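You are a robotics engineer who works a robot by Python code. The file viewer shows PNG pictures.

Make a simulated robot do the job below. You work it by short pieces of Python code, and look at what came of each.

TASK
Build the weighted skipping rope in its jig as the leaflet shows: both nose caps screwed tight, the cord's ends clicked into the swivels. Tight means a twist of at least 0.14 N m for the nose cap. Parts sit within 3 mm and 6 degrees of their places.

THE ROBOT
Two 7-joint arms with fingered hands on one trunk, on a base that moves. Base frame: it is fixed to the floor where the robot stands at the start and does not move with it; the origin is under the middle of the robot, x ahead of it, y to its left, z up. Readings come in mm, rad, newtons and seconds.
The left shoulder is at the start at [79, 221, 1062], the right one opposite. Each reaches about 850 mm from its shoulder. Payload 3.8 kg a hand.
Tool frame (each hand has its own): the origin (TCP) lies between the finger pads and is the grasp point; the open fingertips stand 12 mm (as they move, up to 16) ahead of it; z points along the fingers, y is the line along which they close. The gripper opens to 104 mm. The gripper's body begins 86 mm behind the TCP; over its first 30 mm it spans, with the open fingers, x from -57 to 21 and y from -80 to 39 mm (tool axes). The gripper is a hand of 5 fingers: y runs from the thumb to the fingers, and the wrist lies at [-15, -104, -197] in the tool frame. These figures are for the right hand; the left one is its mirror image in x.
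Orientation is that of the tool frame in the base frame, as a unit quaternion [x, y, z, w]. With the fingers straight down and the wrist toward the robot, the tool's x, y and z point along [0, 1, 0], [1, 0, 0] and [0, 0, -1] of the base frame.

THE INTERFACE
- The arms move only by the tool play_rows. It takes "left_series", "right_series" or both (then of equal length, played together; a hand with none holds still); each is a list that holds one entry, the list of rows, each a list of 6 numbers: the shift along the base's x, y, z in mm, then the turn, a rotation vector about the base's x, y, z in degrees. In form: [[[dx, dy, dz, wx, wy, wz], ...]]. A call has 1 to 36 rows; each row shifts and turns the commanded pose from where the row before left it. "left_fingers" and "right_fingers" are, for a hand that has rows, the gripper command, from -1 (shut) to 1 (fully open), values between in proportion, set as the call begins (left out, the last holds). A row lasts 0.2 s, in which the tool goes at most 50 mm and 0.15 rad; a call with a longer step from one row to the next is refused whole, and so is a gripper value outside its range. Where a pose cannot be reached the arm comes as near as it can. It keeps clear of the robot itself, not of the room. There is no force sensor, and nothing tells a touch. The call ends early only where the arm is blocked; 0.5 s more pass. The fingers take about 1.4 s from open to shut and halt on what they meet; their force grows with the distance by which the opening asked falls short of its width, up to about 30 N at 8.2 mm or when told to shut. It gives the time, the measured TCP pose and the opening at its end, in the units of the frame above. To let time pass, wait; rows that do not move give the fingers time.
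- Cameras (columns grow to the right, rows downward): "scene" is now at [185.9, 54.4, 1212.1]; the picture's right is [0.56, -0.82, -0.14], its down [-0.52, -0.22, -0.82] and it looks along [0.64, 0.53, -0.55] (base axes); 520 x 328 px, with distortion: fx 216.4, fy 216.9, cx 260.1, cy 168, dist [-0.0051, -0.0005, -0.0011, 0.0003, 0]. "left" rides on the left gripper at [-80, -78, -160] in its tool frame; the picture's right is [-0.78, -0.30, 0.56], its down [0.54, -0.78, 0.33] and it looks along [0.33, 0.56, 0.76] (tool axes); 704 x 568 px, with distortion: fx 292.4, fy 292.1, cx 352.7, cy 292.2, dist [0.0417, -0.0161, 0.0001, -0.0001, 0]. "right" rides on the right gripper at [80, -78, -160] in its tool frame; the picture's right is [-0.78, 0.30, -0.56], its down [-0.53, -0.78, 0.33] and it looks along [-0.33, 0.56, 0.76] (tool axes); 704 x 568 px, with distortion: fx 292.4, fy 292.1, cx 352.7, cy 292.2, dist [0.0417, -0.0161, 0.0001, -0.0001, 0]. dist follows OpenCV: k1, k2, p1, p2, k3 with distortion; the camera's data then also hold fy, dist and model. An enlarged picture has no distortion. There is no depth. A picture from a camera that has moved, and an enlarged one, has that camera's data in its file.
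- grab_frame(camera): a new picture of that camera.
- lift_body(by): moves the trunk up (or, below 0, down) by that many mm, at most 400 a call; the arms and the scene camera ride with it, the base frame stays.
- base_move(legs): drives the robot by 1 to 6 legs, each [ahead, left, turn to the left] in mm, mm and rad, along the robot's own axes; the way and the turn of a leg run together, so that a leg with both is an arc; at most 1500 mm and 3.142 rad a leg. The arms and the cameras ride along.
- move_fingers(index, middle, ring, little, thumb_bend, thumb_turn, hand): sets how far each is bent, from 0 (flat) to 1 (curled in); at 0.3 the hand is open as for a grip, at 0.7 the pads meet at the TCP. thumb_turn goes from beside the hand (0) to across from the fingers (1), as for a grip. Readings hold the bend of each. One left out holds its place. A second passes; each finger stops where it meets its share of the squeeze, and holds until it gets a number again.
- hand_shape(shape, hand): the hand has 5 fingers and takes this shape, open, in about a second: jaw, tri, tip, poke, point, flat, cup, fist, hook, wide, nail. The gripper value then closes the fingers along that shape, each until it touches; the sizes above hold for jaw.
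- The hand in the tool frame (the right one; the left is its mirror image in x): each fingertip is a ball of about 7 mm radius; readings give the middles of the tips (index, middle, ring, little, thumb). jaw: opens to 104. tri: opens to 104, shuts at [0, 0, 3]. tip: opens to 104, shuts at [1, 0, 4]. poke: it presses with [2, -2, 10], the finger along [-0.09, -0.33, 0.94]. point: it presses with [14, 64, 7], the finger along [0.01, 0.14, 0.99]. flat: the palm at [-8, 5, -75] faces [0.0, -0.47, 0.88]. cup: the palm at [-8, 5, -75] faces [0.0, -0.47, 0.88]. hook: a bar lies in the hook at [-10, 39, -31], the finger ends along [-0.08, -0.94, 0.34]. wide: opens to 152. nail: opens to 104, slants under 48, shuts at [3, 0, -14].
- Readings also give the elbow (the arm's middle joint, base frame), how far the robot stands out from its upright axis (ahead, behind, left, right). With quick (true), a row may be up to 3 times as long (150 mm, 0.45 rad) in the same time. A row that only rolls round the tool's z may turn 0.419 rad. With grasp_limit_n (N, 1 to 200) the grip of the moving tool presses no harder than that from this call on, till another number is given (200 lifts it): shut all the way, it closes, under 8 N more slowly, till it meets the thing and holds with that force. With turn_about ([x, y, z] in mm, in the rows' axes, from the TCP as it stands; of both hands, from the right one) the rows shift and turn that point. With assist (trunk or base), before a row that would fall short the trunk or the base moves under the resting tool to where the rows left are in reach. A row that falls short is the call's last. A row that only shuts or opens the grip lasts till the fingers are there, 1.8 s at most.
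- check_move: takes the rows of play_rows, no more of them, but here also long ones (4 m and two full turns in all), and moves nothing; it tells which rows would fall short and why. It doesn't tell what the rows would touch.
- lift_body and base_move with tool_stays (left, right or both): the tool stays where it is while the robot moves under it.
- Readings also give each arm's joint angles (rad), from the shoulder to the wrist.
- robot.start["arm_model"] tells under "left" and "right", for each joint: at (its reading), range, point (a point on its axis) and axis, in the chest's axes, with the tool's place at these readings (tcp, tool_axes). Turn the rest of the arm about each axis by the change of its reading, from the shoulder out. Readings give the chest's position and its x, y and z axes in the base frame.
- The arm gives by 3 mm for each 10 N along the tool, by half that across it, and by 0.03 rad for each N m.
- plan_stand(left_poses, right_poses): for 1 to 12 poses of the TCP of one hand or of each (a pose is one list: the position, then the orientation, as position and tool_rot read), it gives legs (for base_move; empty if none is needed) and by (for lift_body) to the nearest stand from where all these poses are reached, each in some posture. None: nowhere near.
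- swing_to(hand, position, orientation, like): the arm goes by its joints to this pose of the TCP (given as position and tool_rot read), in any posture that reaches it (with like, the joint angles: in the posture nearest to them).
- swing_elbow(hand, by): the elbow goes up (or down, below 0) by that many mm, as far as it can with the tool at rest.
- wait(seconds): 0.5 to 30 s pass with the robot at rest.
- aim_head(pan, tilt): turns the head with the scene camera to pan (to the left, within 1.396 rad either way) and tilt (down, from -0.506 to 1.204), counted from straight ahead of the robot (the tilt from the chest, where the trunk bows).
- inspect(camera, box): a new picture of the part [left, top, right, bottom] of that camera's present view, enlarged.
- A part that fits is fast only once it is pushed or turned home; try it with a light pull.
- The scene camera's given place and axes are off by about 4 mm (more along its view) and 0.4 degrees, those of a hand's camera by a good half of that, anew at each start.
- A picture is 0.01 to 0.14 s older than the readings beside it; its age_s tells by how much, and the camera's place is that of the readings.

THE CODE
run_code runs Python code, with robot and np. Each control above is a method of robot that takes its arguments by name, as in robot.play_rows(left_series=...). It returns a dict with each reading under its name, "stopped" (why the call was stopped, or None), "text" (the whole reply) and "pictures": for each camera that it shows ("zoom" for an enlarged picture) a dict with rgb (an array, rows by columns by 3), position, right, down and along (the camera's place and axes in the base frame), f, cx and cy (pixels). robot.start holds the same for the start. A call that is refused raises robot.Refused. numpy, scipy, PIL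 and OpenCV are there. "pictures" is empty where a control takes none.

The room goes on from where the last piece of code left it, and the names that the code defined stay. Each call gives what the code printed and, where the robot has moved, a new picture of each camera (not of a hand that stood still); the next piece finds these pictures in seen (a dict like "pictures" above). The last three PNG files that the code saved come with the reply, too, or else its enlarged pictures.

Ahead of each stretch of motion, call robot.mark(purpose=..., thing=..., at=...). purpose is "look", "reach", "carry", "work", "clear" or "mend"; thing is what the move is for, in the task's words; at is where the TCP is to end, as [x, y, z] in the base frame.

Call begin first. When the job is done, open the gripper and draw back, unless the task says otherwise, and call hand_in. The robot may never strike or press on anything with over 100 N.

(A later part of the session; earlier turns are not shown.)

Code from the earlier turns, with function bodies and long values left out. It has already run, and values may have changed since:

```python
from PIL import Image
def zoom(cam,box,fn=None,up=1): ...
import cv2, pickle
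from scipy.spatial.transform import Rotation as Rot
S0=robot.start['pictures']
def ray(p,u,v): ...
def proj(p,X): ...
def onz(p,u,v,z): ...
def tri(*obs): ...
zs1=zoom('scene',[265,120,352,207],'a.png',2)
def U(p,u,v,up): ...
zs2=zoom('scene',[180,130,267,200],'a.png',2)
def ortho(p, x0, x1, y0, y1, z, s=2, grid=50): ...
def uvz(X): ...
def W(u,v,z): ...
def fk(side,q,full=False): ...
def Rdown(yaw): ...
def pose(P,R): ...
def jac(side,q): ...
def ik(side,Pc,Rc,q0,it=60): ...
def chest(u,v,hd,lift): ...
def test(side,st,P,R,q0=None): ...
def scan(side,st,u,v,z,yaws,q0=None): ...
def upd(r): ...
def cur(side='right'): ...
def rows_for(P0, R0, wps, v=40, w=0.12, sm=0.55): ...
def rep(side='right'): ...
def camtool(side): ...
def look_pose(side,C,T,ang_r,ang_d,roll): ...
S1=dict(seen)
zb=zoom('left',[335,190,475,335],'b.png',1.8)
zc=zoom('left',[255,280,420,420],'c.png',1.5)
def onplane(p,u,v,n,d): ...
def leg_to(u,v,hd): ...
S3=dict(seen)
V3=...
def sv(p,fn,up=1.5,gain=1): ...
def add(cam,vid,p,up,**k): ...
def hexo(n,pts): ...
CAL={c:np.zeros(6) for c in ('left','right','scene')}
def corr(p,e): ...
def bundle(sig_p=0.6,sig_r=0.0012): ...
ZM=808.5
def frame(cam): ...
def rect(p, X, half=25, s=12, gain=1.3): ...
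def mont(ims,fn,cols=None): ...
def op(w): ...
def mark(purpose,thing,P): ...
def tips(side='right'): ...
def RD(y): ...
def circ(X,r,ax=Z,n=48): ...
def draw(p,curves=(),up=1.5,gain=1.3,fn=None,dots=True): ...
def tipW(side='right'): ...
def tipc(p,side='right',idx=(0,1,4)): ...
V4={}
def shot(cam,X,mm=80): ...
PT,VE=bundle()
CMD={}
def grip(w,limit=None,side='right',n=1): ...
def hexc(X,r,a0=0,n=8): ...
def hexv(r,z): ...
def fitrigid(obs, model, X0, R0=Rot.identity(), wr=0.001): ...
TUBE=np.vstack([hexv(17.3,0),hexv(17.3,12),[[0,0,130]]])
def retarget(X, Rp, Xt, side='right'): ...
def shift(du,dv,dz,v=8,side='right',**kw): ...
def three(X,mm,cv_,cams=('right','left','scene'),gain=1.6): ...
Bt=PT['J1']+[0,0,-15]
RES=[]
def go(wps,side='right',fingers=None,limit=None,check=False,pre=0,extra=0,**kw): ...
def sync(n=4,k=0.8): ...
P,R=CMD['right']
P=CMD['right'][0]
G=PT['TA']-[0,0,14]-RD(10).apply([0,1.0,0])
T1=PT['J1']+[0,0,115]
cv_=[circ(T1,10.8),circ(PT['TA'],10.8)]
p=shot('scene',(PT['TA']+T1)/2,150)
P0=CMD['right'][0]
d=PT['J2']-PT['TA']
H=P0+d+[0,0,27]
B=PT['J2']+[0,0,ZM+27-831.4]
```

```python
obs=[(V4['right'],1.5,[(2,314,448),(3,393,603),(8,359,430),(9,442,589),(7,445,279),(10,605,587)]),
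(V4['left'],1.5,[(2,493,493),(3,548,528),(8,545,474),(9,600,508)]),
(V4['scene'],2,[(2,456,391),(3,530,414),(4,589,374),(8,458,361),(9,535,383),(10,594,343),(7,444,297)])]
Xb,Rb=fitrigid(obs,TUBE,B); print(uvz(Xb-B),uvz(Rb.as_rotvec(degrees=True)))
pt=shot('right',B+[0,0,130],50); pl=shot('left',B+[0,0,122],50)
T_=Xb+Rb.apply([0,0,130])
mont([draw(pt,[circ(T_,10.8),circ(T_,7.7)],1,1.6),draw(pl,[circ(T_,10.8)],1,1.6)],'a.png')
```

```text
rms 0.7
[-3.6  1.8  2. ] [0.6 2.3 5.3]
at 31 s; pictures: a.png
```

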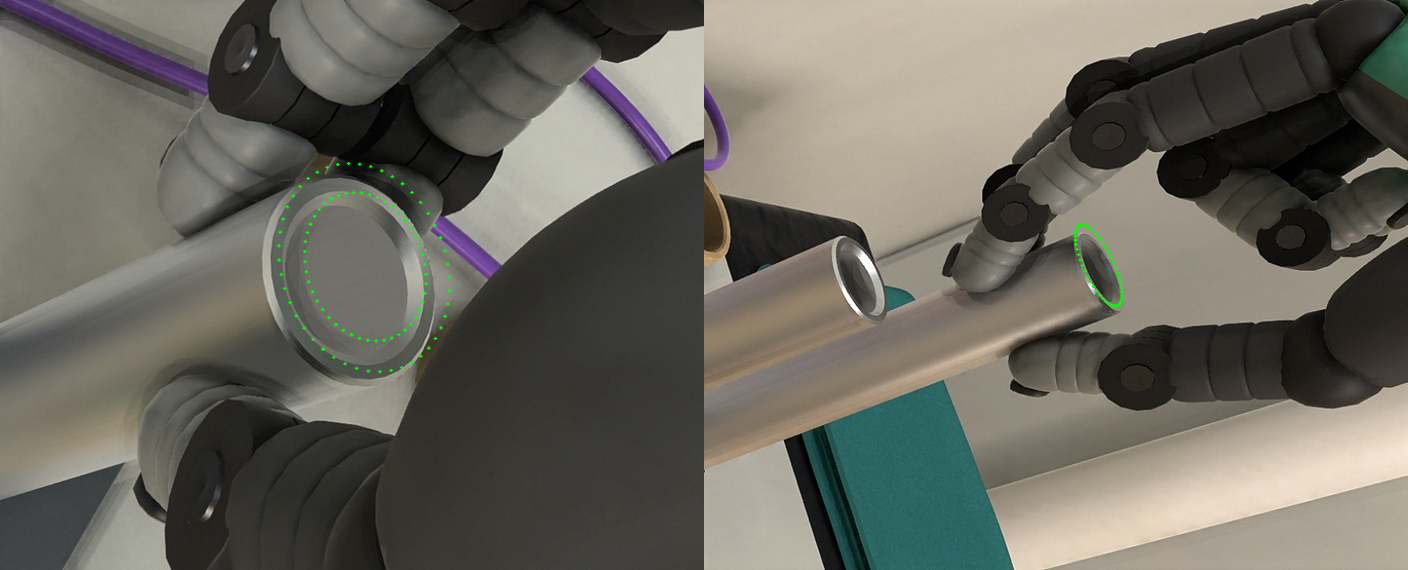

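```python
obs+=[(pt,1,[(12,349,282)]),(pl,1,[(12,392,270)])]
Xb,Rb=fitrigid(obs,TUBE,B); print(uvz(Xb-B),uvz(Rb.as_rotvec(degrees=True)))
Bt=PT['J2']+[0,0,1.2]
P1,R1=retarget(Xb,Rb,Bt)
go([(P1,R1)],v=6,w=0.04)
three(PT['J2']+[0,0,10],70,[(hexc(PT['J2'],18.2),1),hexc(Bt,17.3),hexc(Bt+[0,0,12],17.3)])
```

```text
rms 1.34
[-3.2  1.6  1.7] [0.2 1.1 5.4]
right t 31.7 uvz [624.3 193.7 947.5] yaw 4.6 zaxis [ 0.021 -0.    -1.   ] open 15.0 q [ 1.48  0.9  -1.62  2.3  -2.43  1.37 -1.73]
  read-cmd [-0.2 -0.3  0.5] [ 0.26 -0.1   0.02]
at 32 s; pictures: scene, right, a.png, b.png, c.png
```

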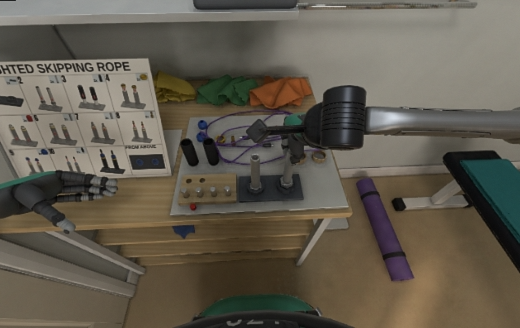

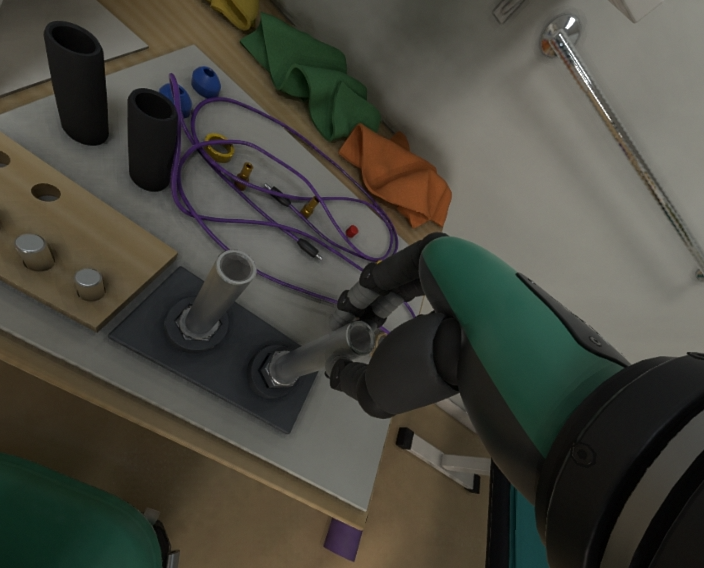

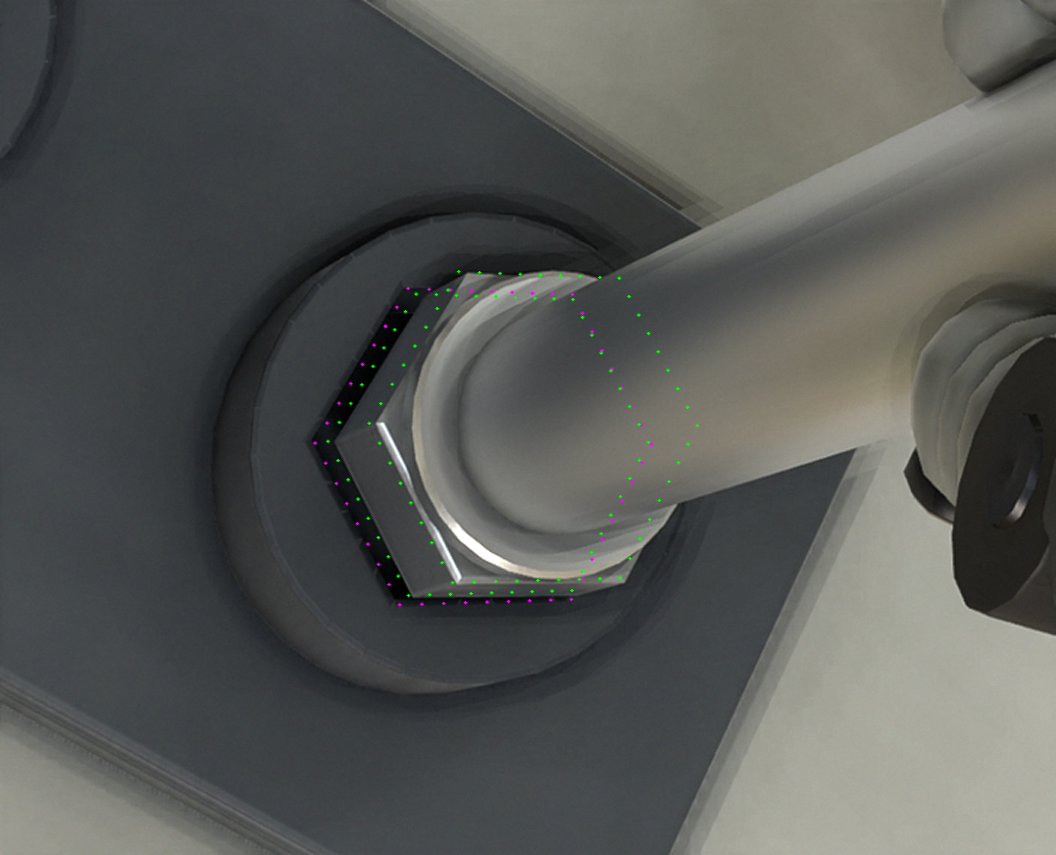

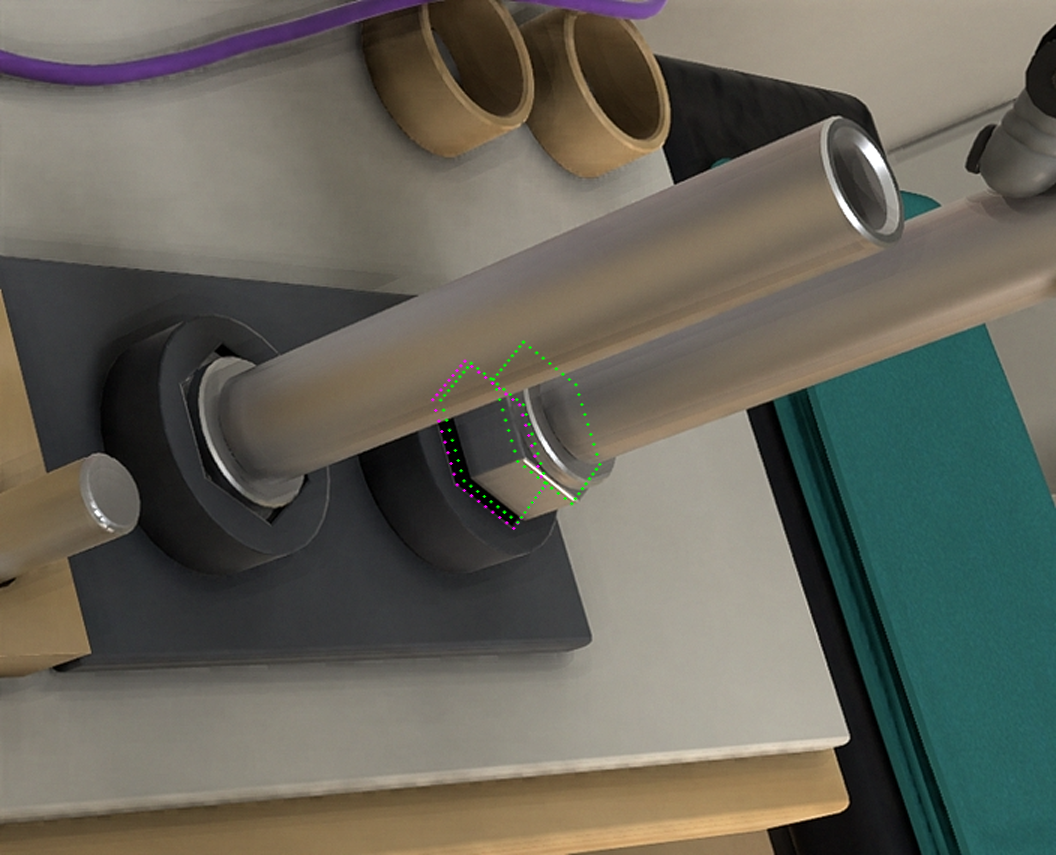

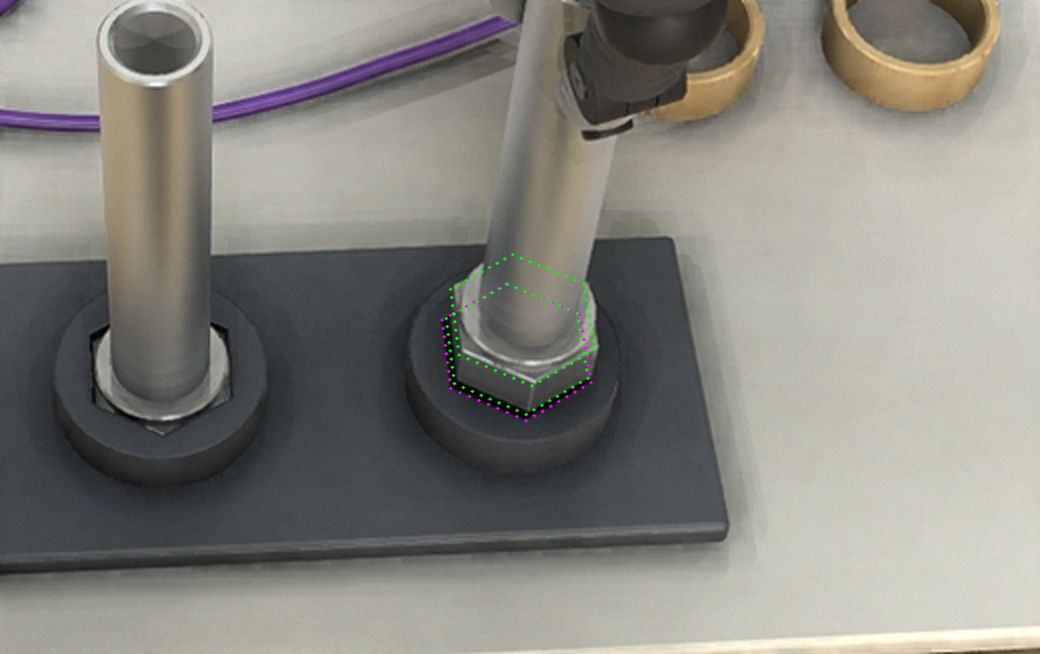

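```python
P=CMD['right'][0]
go([(P+W(0,0.6,-1),None,1.5),(P+W(0,0.6,-17.5),None,5)],sm=0.3)
Bt=PT['J2']+[0,0,-14.8]
three(PT['J2']+[0,0,50],150,[(hexc(PT['J2'],18.2),1),circ(Bt+[0,0,16],15),circ(Bt+[0,0,130],10.8)],cams=('left','scene'))
```

```text
right t 33.1 uvz [624.9 196.  930.8] yaw 4.6 zaxis [ 0.023 -0.002 -1.   ] open 15.1 q [ 1.45  0.9  -1.65  2.29 -2.48  1.35 -1.71]
  read-cmd [0.4 1.4 1.3] [ 0.19 -0.19  0.02]
at 33 s; pictures: scene, right, a.png, b.png
```

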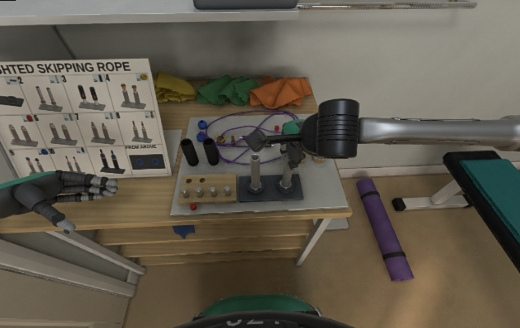

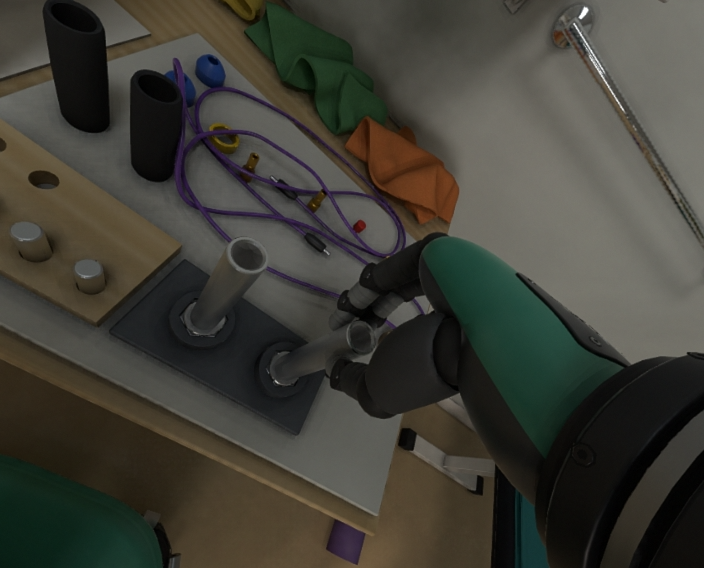

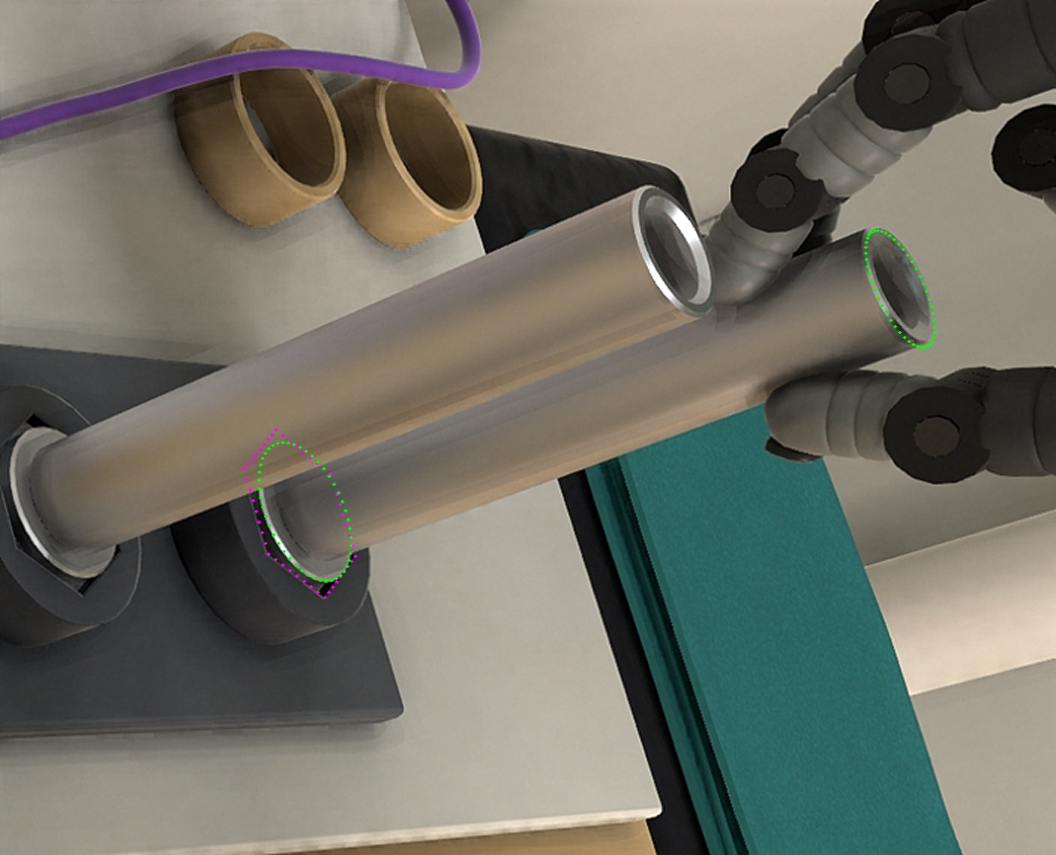

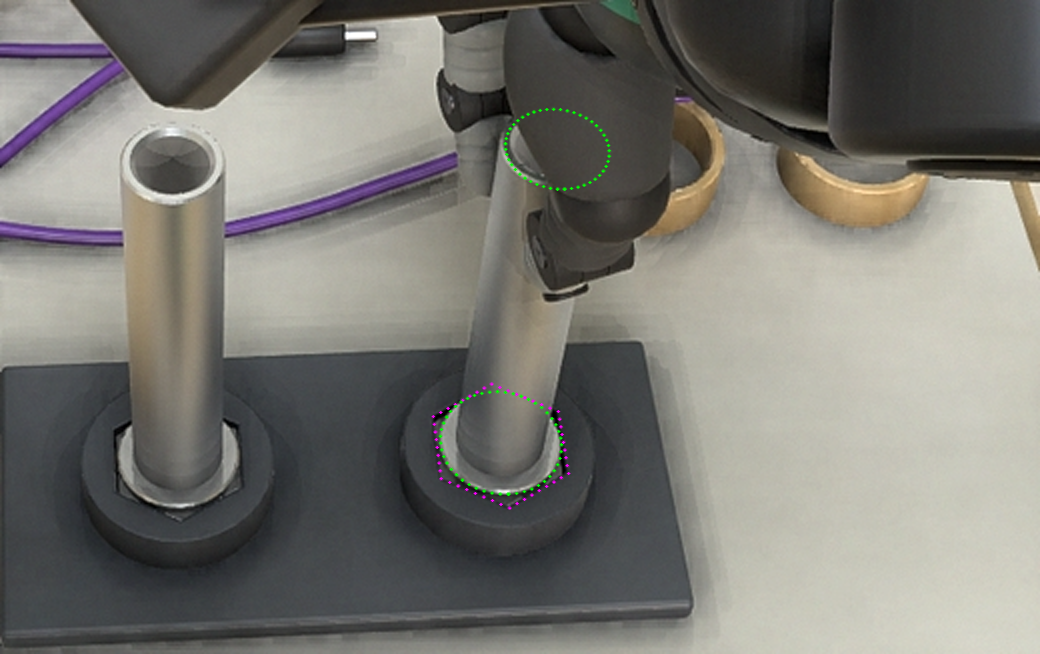

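```python
from scipy.ndimage import distance_transform_edt, map_coordinates
from scipy.interpolate import splprep, splev
def purple(rgb):
    a=rgb.astype(float); return (a[...,2]>a[...,1]*1.35+4)&(a[...,0]>a[...,1]*1.12+2)&(a[...,2]>a[...,0])
def cordfit(ref,up,trace,views,n=160,zs=np.arange(808,915,0.75),lam=0.25):
    t=np.array(trace,float); tck,_=splprep(t.T,s=0,k=3); q=np.array(splev(np.linspace(0,1,n),tck)).T
    q=(q+.5)/up-.5
    X=np.array([[o+d*(z-o[2])/d[2] for z in zs] for o,d in (ray(ref,*a) for a in q)])
    C=np.zeros(X.shape[:2])
    for p in views:
        m=purple(p['rgb']); D=distance_transform_edt(~m)-distance_transform_edt(m)
        uv=proj(p,X.reshape(-1,3)); dep=(X.reshape(-1,3)-p['position'])@p['along']
        d=map_coordinates(D,[uv[:,1],uv[:,0]],order=1,cval=1e9)*dep/p['f']
        C+=np.where(d>1e5,1.0,np.minimum(d+2,5)).reshape(C.shape)
    J=np.abs(zs[:,None]-zs[None,:]); J=lam*J**2/(1+J/4)
    acc=C[0].copy(); bk=[]
    for i in range(1,n):
        M=acc[None,:]+J; bk.append(M.argmin(1)); acc=M.min(1)+C[i]
    k=[int(acc.argmin())]
    for b in bk[::-1]: k.append(int(b[k[-1]]))
    return X[np.arange(n),k[::-1]]
def cv(p,c,v): return corr(p,CAL[c]+VE.get((c,v),0))
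views=[cv(zb,'left',1),cv(V4['r3'],'right',4),cv(V3['l3'],'left',3),cv(V3['s4'],'scene',3),cv(V3['s3'],'scene',3),cv(zs2,'scene',0),cv(zs1,'scene',0)]
ref=cv(V3['r3'],'right',3)
trA=[(808,745),(740,709),(640,651),(560,601),(500,555),(440,500),(408,465),(385,425),(361,374)]
trB=[(361,374),(385,430),(403,510),(413,580),(408,690),(403,750),(425,783),(480,778),(600,745),(720,715),(830,712),(950,738),(1050,773),(1150,812)]
trC=[(990,962),(850,945),(700,925),(600,885),(500,820),(440,750),(415,700),(412,600),(430,535),(480,482),(540,453),(610,440),(700,468),(800,525),(860,585),(920,655),(990,708),(1060,722),(1130,700),(1160,630),(1158,550),(1120,490),(1060,462),(970,475),(870,530),(780,580),(680,603),(580,595),(500,550),(440,490),(415,410),(425,310),(480,245),(580,228),(720,243),(870,290),(1000,360),(1100,440),(1165,525),(1186,600),(1160,675),(1100,712),(1000,708),(920,690),(840,648),(772,606)]
CORD=[cordfit(ref,1.8,trA,views,50,lam=0.12),cordfit(ref,1.8,trB,views,100,lam=0.12),cordfit(ref,1.8,trC,views,300)]
import matplotlib; matplotlib.use('Agg'); import matplotlib.pyplot as plt
def plotcord(CORD,fn,extra=()):
    plt.figure(figsize=(14,9))
    for c in CORD:
        Q=np.array([uvz(x) for x in c]); plt.scatter(-Q[:,1],Q[:,0],c=Q[:,2]-ZM,vmin=0,vmax=60,cmap='jet',s=22)
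        for x in Q[::6]: plt.text(-x[1]+2,x[0]+1,'%d'%(x[2]-ZM),fontsize=8)
    for n,r_ in [('S1',15),('S2',15),('R1',15),('R2',15),('P1',6.5),('V1',6.5),('V2',6.5),('C1',15),('C2',15),('E1p',2),('E2p',2)]:
        x=uvz(PT[n]); plt.gca().add_patch(plt.Circle((-x[1],x[0]),r_,fill=False)); plt.text(-x[1]-4,x[0],n,color='r')
    plt.gca().set_aspect('equal'); plt.grid(); plt.tight_layout(); plt.savefig(fn,dpi=100); plt.close()
plotcord(CORD,'a.png'); draw(views[2],[np.vstack(CORD)],1.5,fn='b.png')
```

```text
Traceback (most recent call last):
  File "code39", line 30, in <module>
    import matplotlib; matplotlib.use('Agg'); import matplotlib.pyplot as plt
    ^^^^^^^^^^^^^^^^^
ModuleNotFoundError: No module named 'matplotlib'
at 33 s; pictures: none, as the robot has not moved
```

```python
def plotcord(CORD,fn,items=None,s=3):
    im=np.full((int(290*s),int(470*s),3),255,np.uint8)
    f=lambda x:(int((490-x[1])*s),int((950-x[0])*s))
    for u in range(700,950,50): cv2.line(im,f((u,490)),f((u,20)),(220,220,220),1); cv2.putText(im,str(u),f((u,488)),0,0.45,(0,0,0),1)
    for v in range(50,490,50): cv2.line(im,f((660,v)),f((950,v)),(220,220,220),1); cv2.putText(im,str(v),f((944,v)),0,0.45,(0,0,0),1)
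    for n,r_ in items or [('S1',15),('S2',15),('R1',15),('R2',15),('P1',6.5),('V1',6.5),('V2',6.5),('C1',15),('C2',15),('E1p',2),('E2p',2)]:
        x=uvz(PT[n]); cv2.circle(im,f(x),int(r_*s),(0,0,0),1); cv2.putText(im,n,f(x),0,0.5,(200,0,0),1)
    Q=np.array([uvz(x) for c in CORD for x in c])
    for x in Q[np.argsort(Q[:,2])]:
        col=cv2.applyColorMap(np.uint8([[np.clip((x[2]-ZM)/60*255,0,255)]]),cv2.COLORMAP_JET)[0,0][::-1]; cv2.circle(im,f(x),5,tuple(map(int,col)),-1)
    for x in Q[::6]: cv2.putText(im,'%d'%(x[2]-ZM),f(x+[2,-2,0]),0,0.4,(0,0,0),1)
    Image.fromarray(im).save(fn)
plotcord(CORD,'a.png'); draw(views[2],[np.vstack(CORD)],1.5,fn='b.png')
```

```text
at 33 s; pictures: a.png, b.png
```

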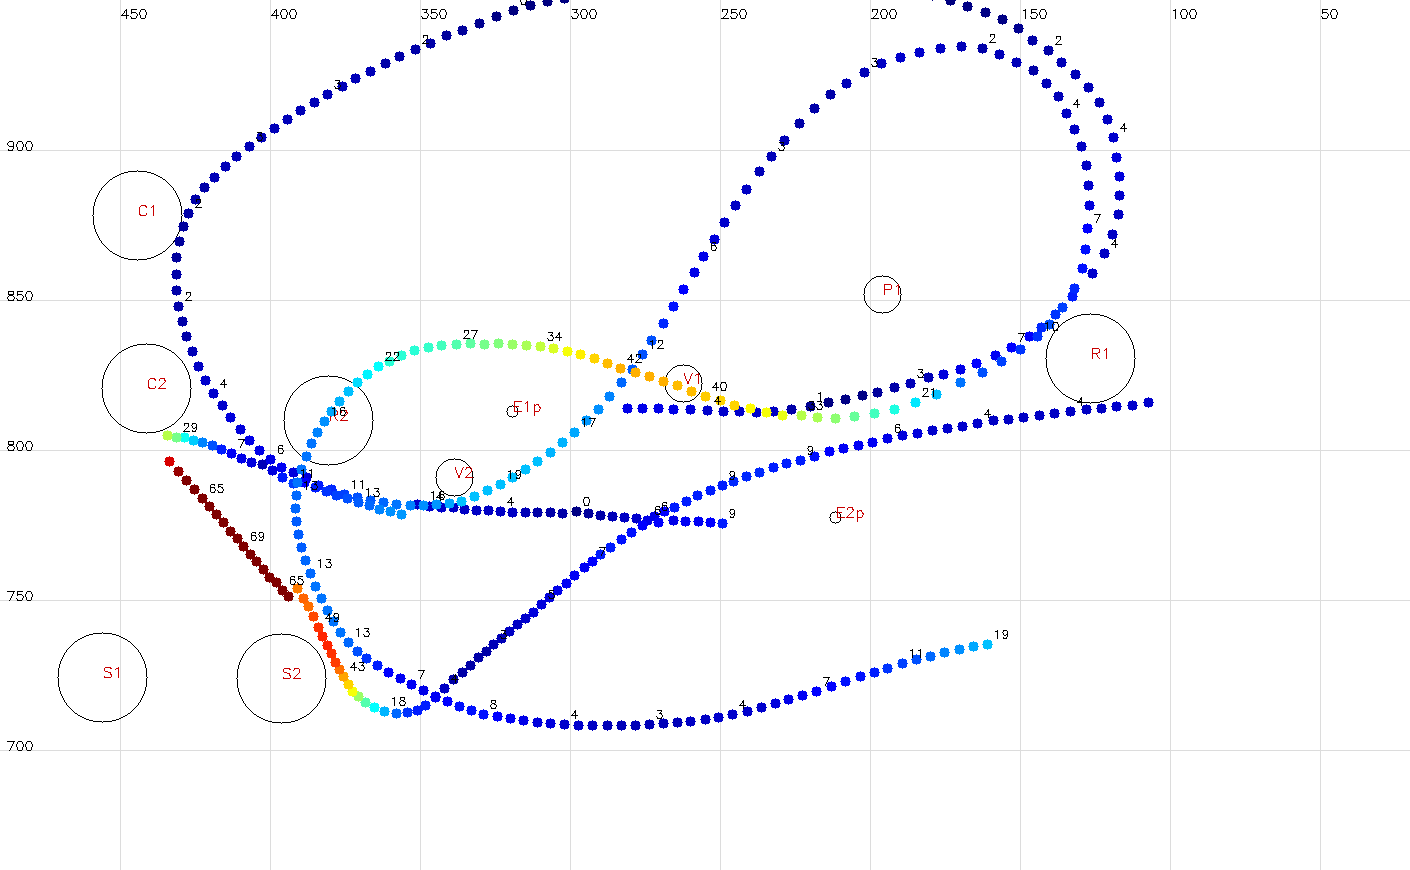

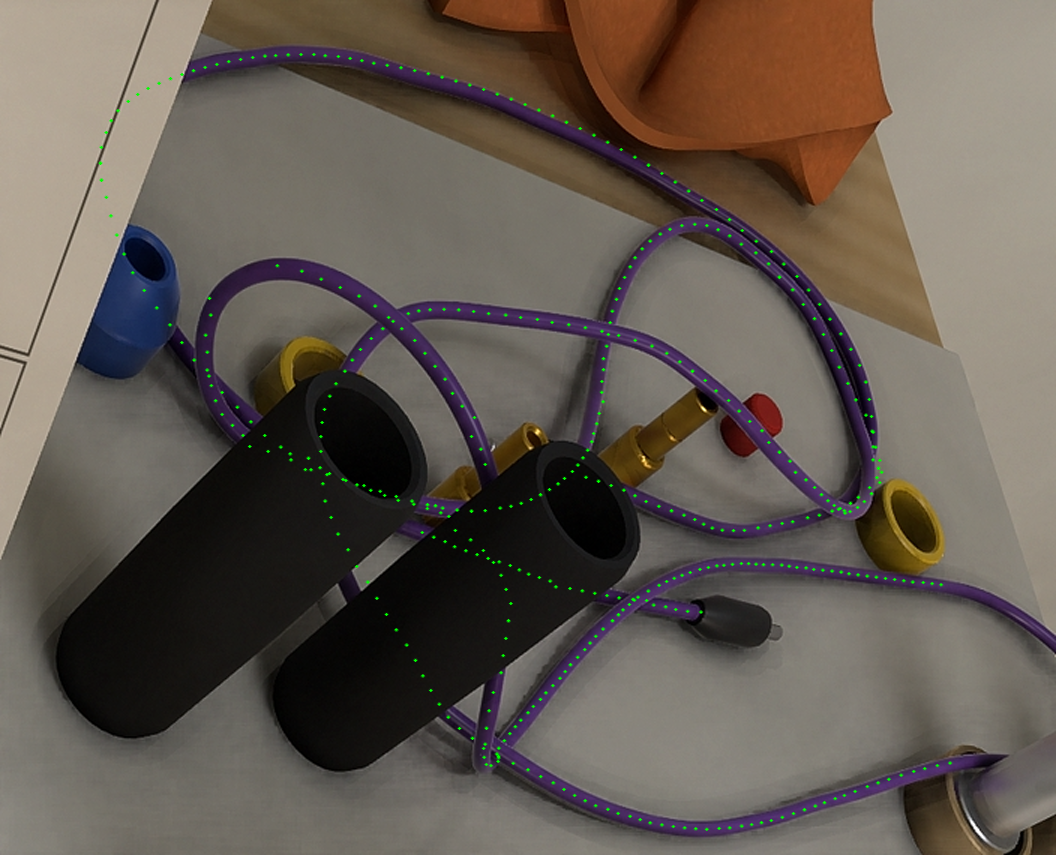

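```python
X,e=tri(U(cv(V3['r1'],'right',3),450,88,1.8),U(cv(V3['s1'],'scene',3),88,177,2),U(cv(zc,'left',1),727,561,1.5)); print('leaflet br',uvz(X),e)
X,e=tri((cv(S3['right'],'right',3),189.5,154),(cv(S3['scene'],'scene',3),147.5,58),U(cv(S0['scene'],'scene',0),594,246,3)); print('leaflet tr',uvz(X),e)
X,e=tri(U(cv(S0['scene'],'scene',0),908,127,3),U(cv(S0['left'],'left',0),603,66,2),(cv(S1['left'],'left',1),353,112),(cv(S1['scene'],'scene',1),310,128)); print('shelf',uvz(X),e)
P=CMD['right'][0]
mark('clear','handle tube',P+[0,0,42])
go([(P+[0,0,42],None,25)],fingers=op(50),pre=2); sync()
G=PT['S1']-[0,0,8]-RD(12).apply([0,0.7,0])
mark('reach','grip sleeve',G)
wp=[(W(650,290,985),RD(10)),(G+W(-6,-15,70),RD(12)),(G+[0,0,35],None,25),(G,None,16)]
go(wp,check=True)
```

```text
leaflet br [683.6 514.4 803.6] [0.6, 0.7, 1.1]
leaflet tr [ 832.2  514.7 1064.7] [0.7, 0.3, 0.7]
shelf [ 888.   165.1 1138.9] [4.2, 2.2, 1.5, 4.9]
right t 35.8 uvz [623.2 197.1 972. ] yaw 4.4 zaxis [ 0.021 -0.003 -1.   ] open 50.1 q [ 1.52  0.9  -1.57  2.32 -2.36  1.41 -1.75]
  read-cmd [-1.3  2.4  0.5] [ 0.1  -0.12 -0.14]
sync [-0.2  0.6  0.4] [ 0.1  -0.13 -0.02]
12 rows: every row is in reach
at 36 s; pictures: scene, right
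```

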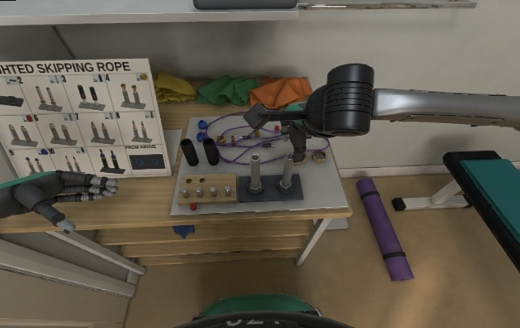

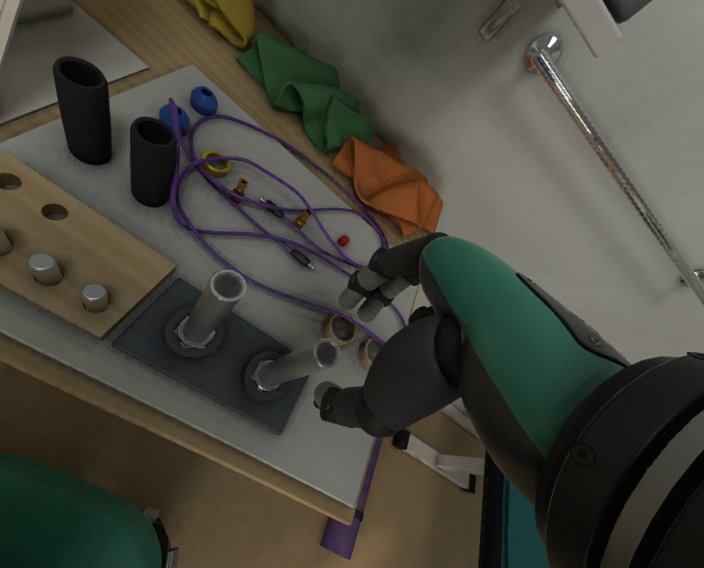

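```python
T2=PT['J2']+[0,0,115.2]; T1=PT['J1']+[0,0,115]
ims=[]
for c in ('left','scene','right'):
    p=shot(c,(T1+T2)/2,110); ims.append(draw(p,[circ(T1,10.8),circ(T2,10.8),circ(T1,7.7),circ(T2,7.7)],1,1.3))
mont(ims,'c.png',2)
go(wp)
cv_=[circ(PT['S1'],15),circ(PT['S1'],11.5),circ(PT['S1']-[0,0,88],15)]
for c,fn in zip(('right','left'),'ab'):
    p=shot(c,PT['S1']+[0,0,-20],100); draw(p,cv_+tipc(p),1.5,1.7,fn=fn+'.png')
```

```text
right t 38.5 uvz [723.5 457.2 887.5] yaw 11.6 zaxis [ 0.001 -0.004 -1.   ] open 50.1 q [ 1.45 -0.07 -1.69  1.24 -2.37  1.18 -1.84]
  read-cmd [-0.   1.5 -1.4] [-0.22 -0.13 -0.41]
at 39 s; pictures: scene, right, c.png, a.png, b.png
```

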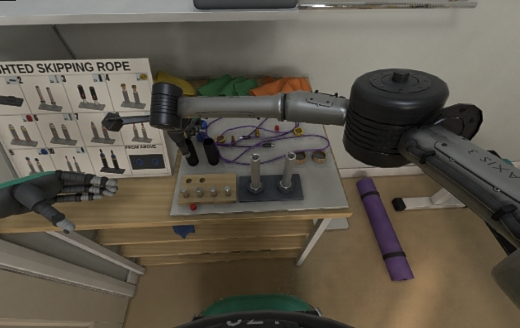

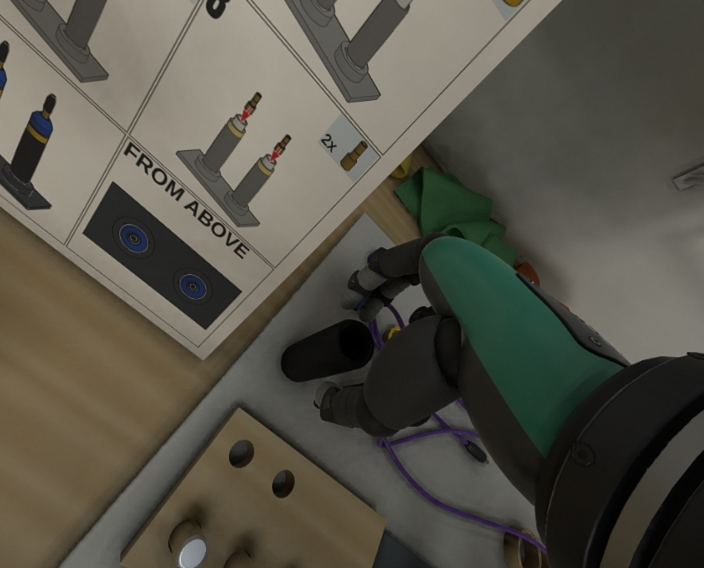

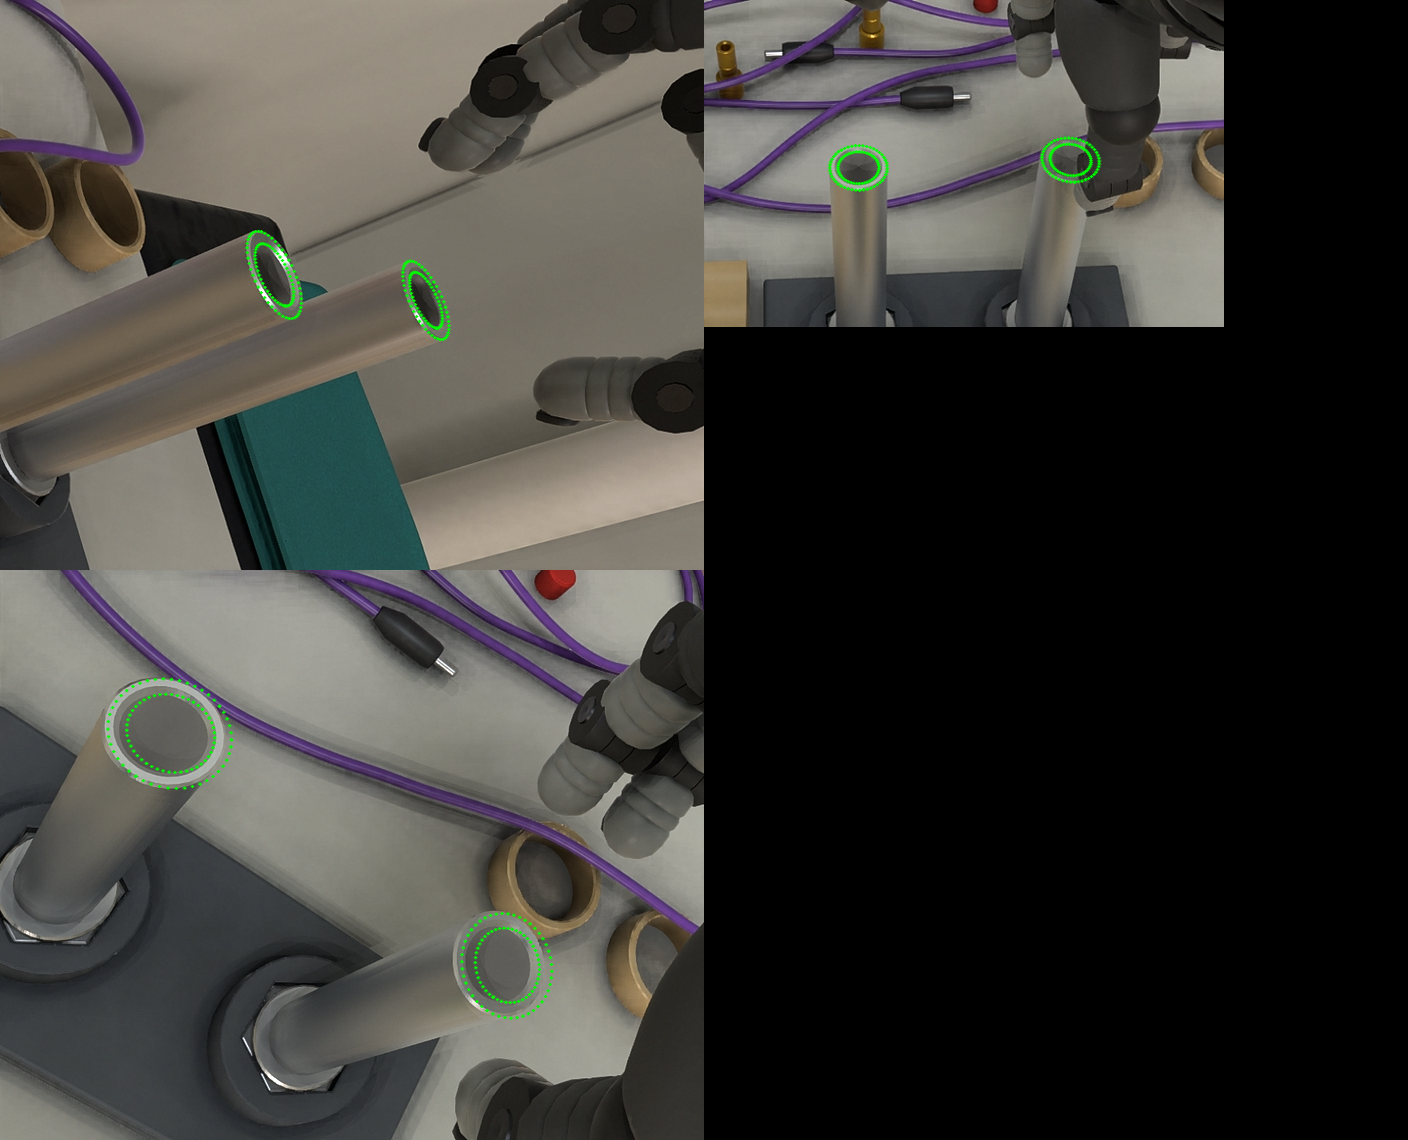

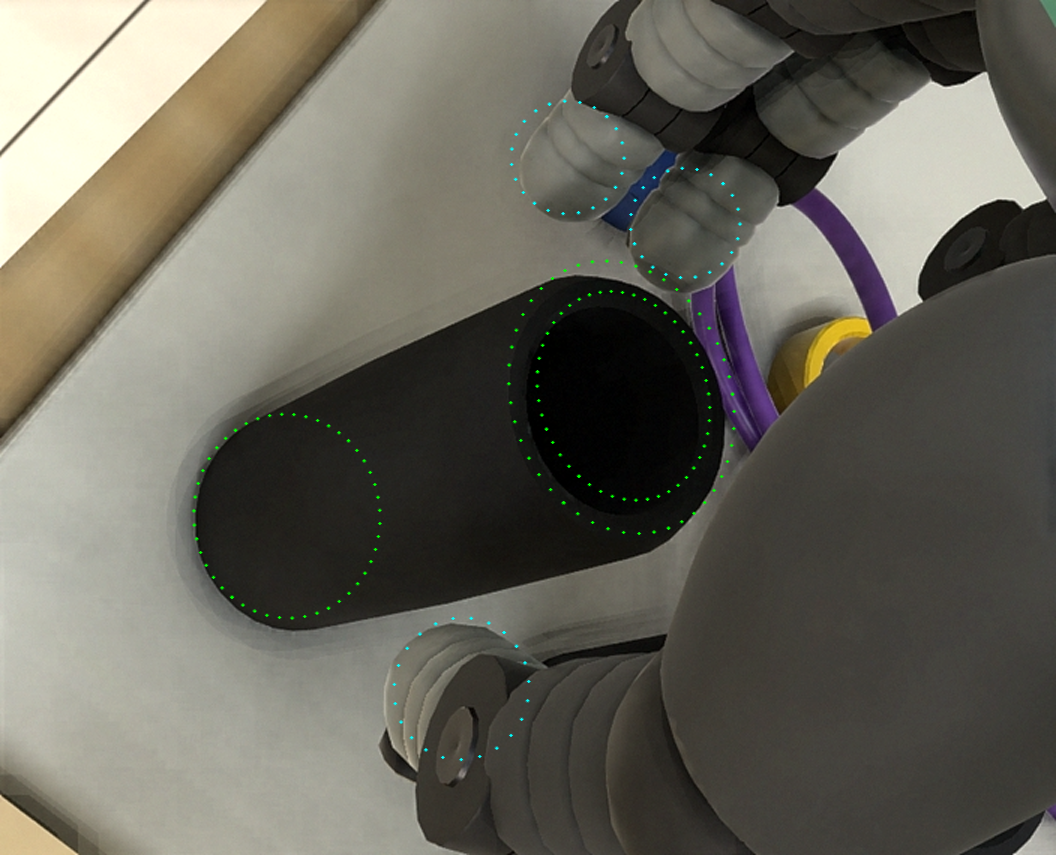

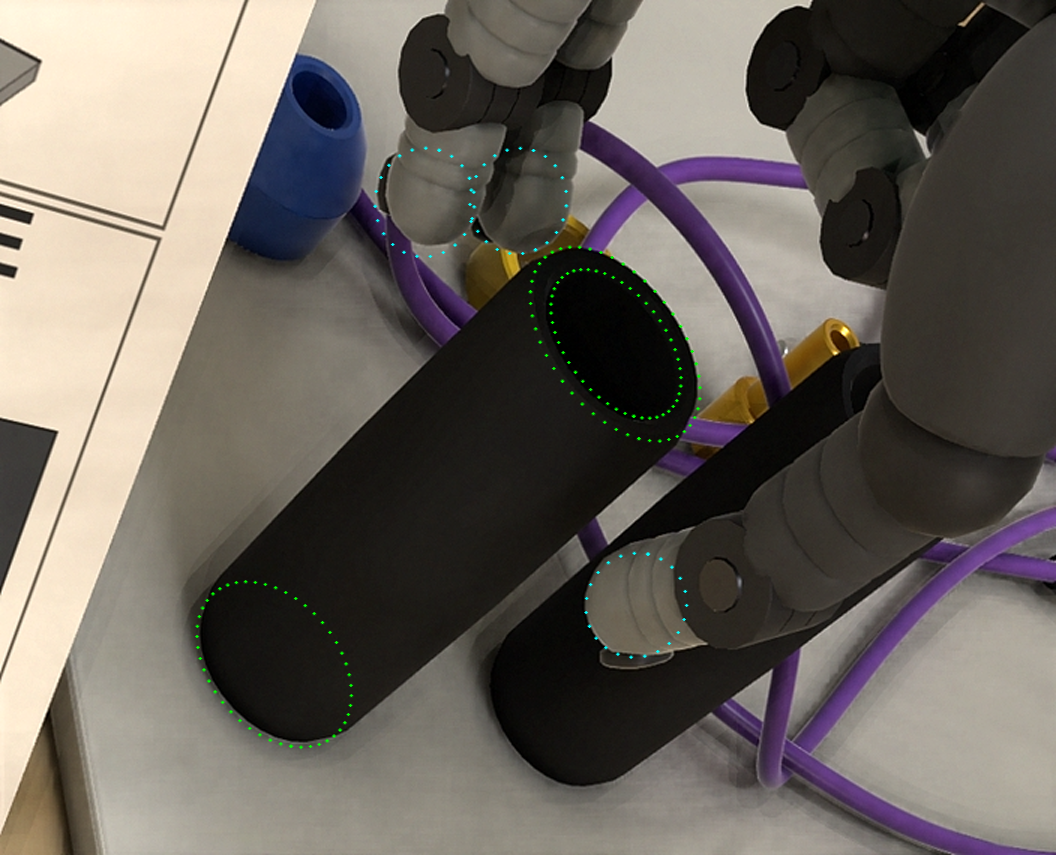

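```python
grip(20)
P0,R0=CMD['right']
off=R0.inv().apply(PT['S1']-[0,0,88.3]-P0)   # sleeve's bottom centre in the tool frame
H=T2+[0,0,4]-R0.apply(off)
mark('carry','grip sleeve',H-[0,0,118])
go([(P0+[0,0,25],None,15),(P0+W(-10,-8,125),None),(H+W(10,90,22),None),(H+[0,0,10],None,30),(H,None,10)]); tips()
B=T2+[0,0,4]
three(T2+[0,0,20],90,[(circ(T2,10.8),1),circ(B,15),circ(B+[0,0,88],15)],gain=1.7)
```

```text
right t 39.8 uvz [723.6 457.1 887.9] yaw 11.6 zaxis [-0.    -0.003 -1.   ] open 23.9 q [ 1.45 -0.07 -1.68  1.24 -2.37  1.18 -1.84]
tri 23.9 [[8.5, 17.9, 2.8], [-11.4, 19.5, 3.1], [-24.5, -8.5, -61.3], [-36.2, -8.0, -67.1], [0.8, -18.0, 1.7]] [0.62, 0.61, 0.99, 1.0, 0.6, 1.0]
right t 43.2 uvz [ 623.4  195.5 1031.5] yaw 12.2 zaxis [ 0.003 -0.    -1.   ] open 24.0 q [ 1.58  0.95 -1.42  2.32 -2.13  1.4  -1.97]
  read-cmd [-0.4  0.1  0.7] [ 0.04 -0.16  0.16]
tri 24.0 [[9.6, 18.6, 3.9], [-9.6, 20.1, 4.9], [-24.5, -3.7, -65.9], [-37.8, -6.0, -70.9], [-0.4, -20.3, 2.8]] [0.62, 0.61, 1.0, 1.0, 0.6, 1.0]
at 43 s; pictures: scene, right, a.png, b.png, c.png
```

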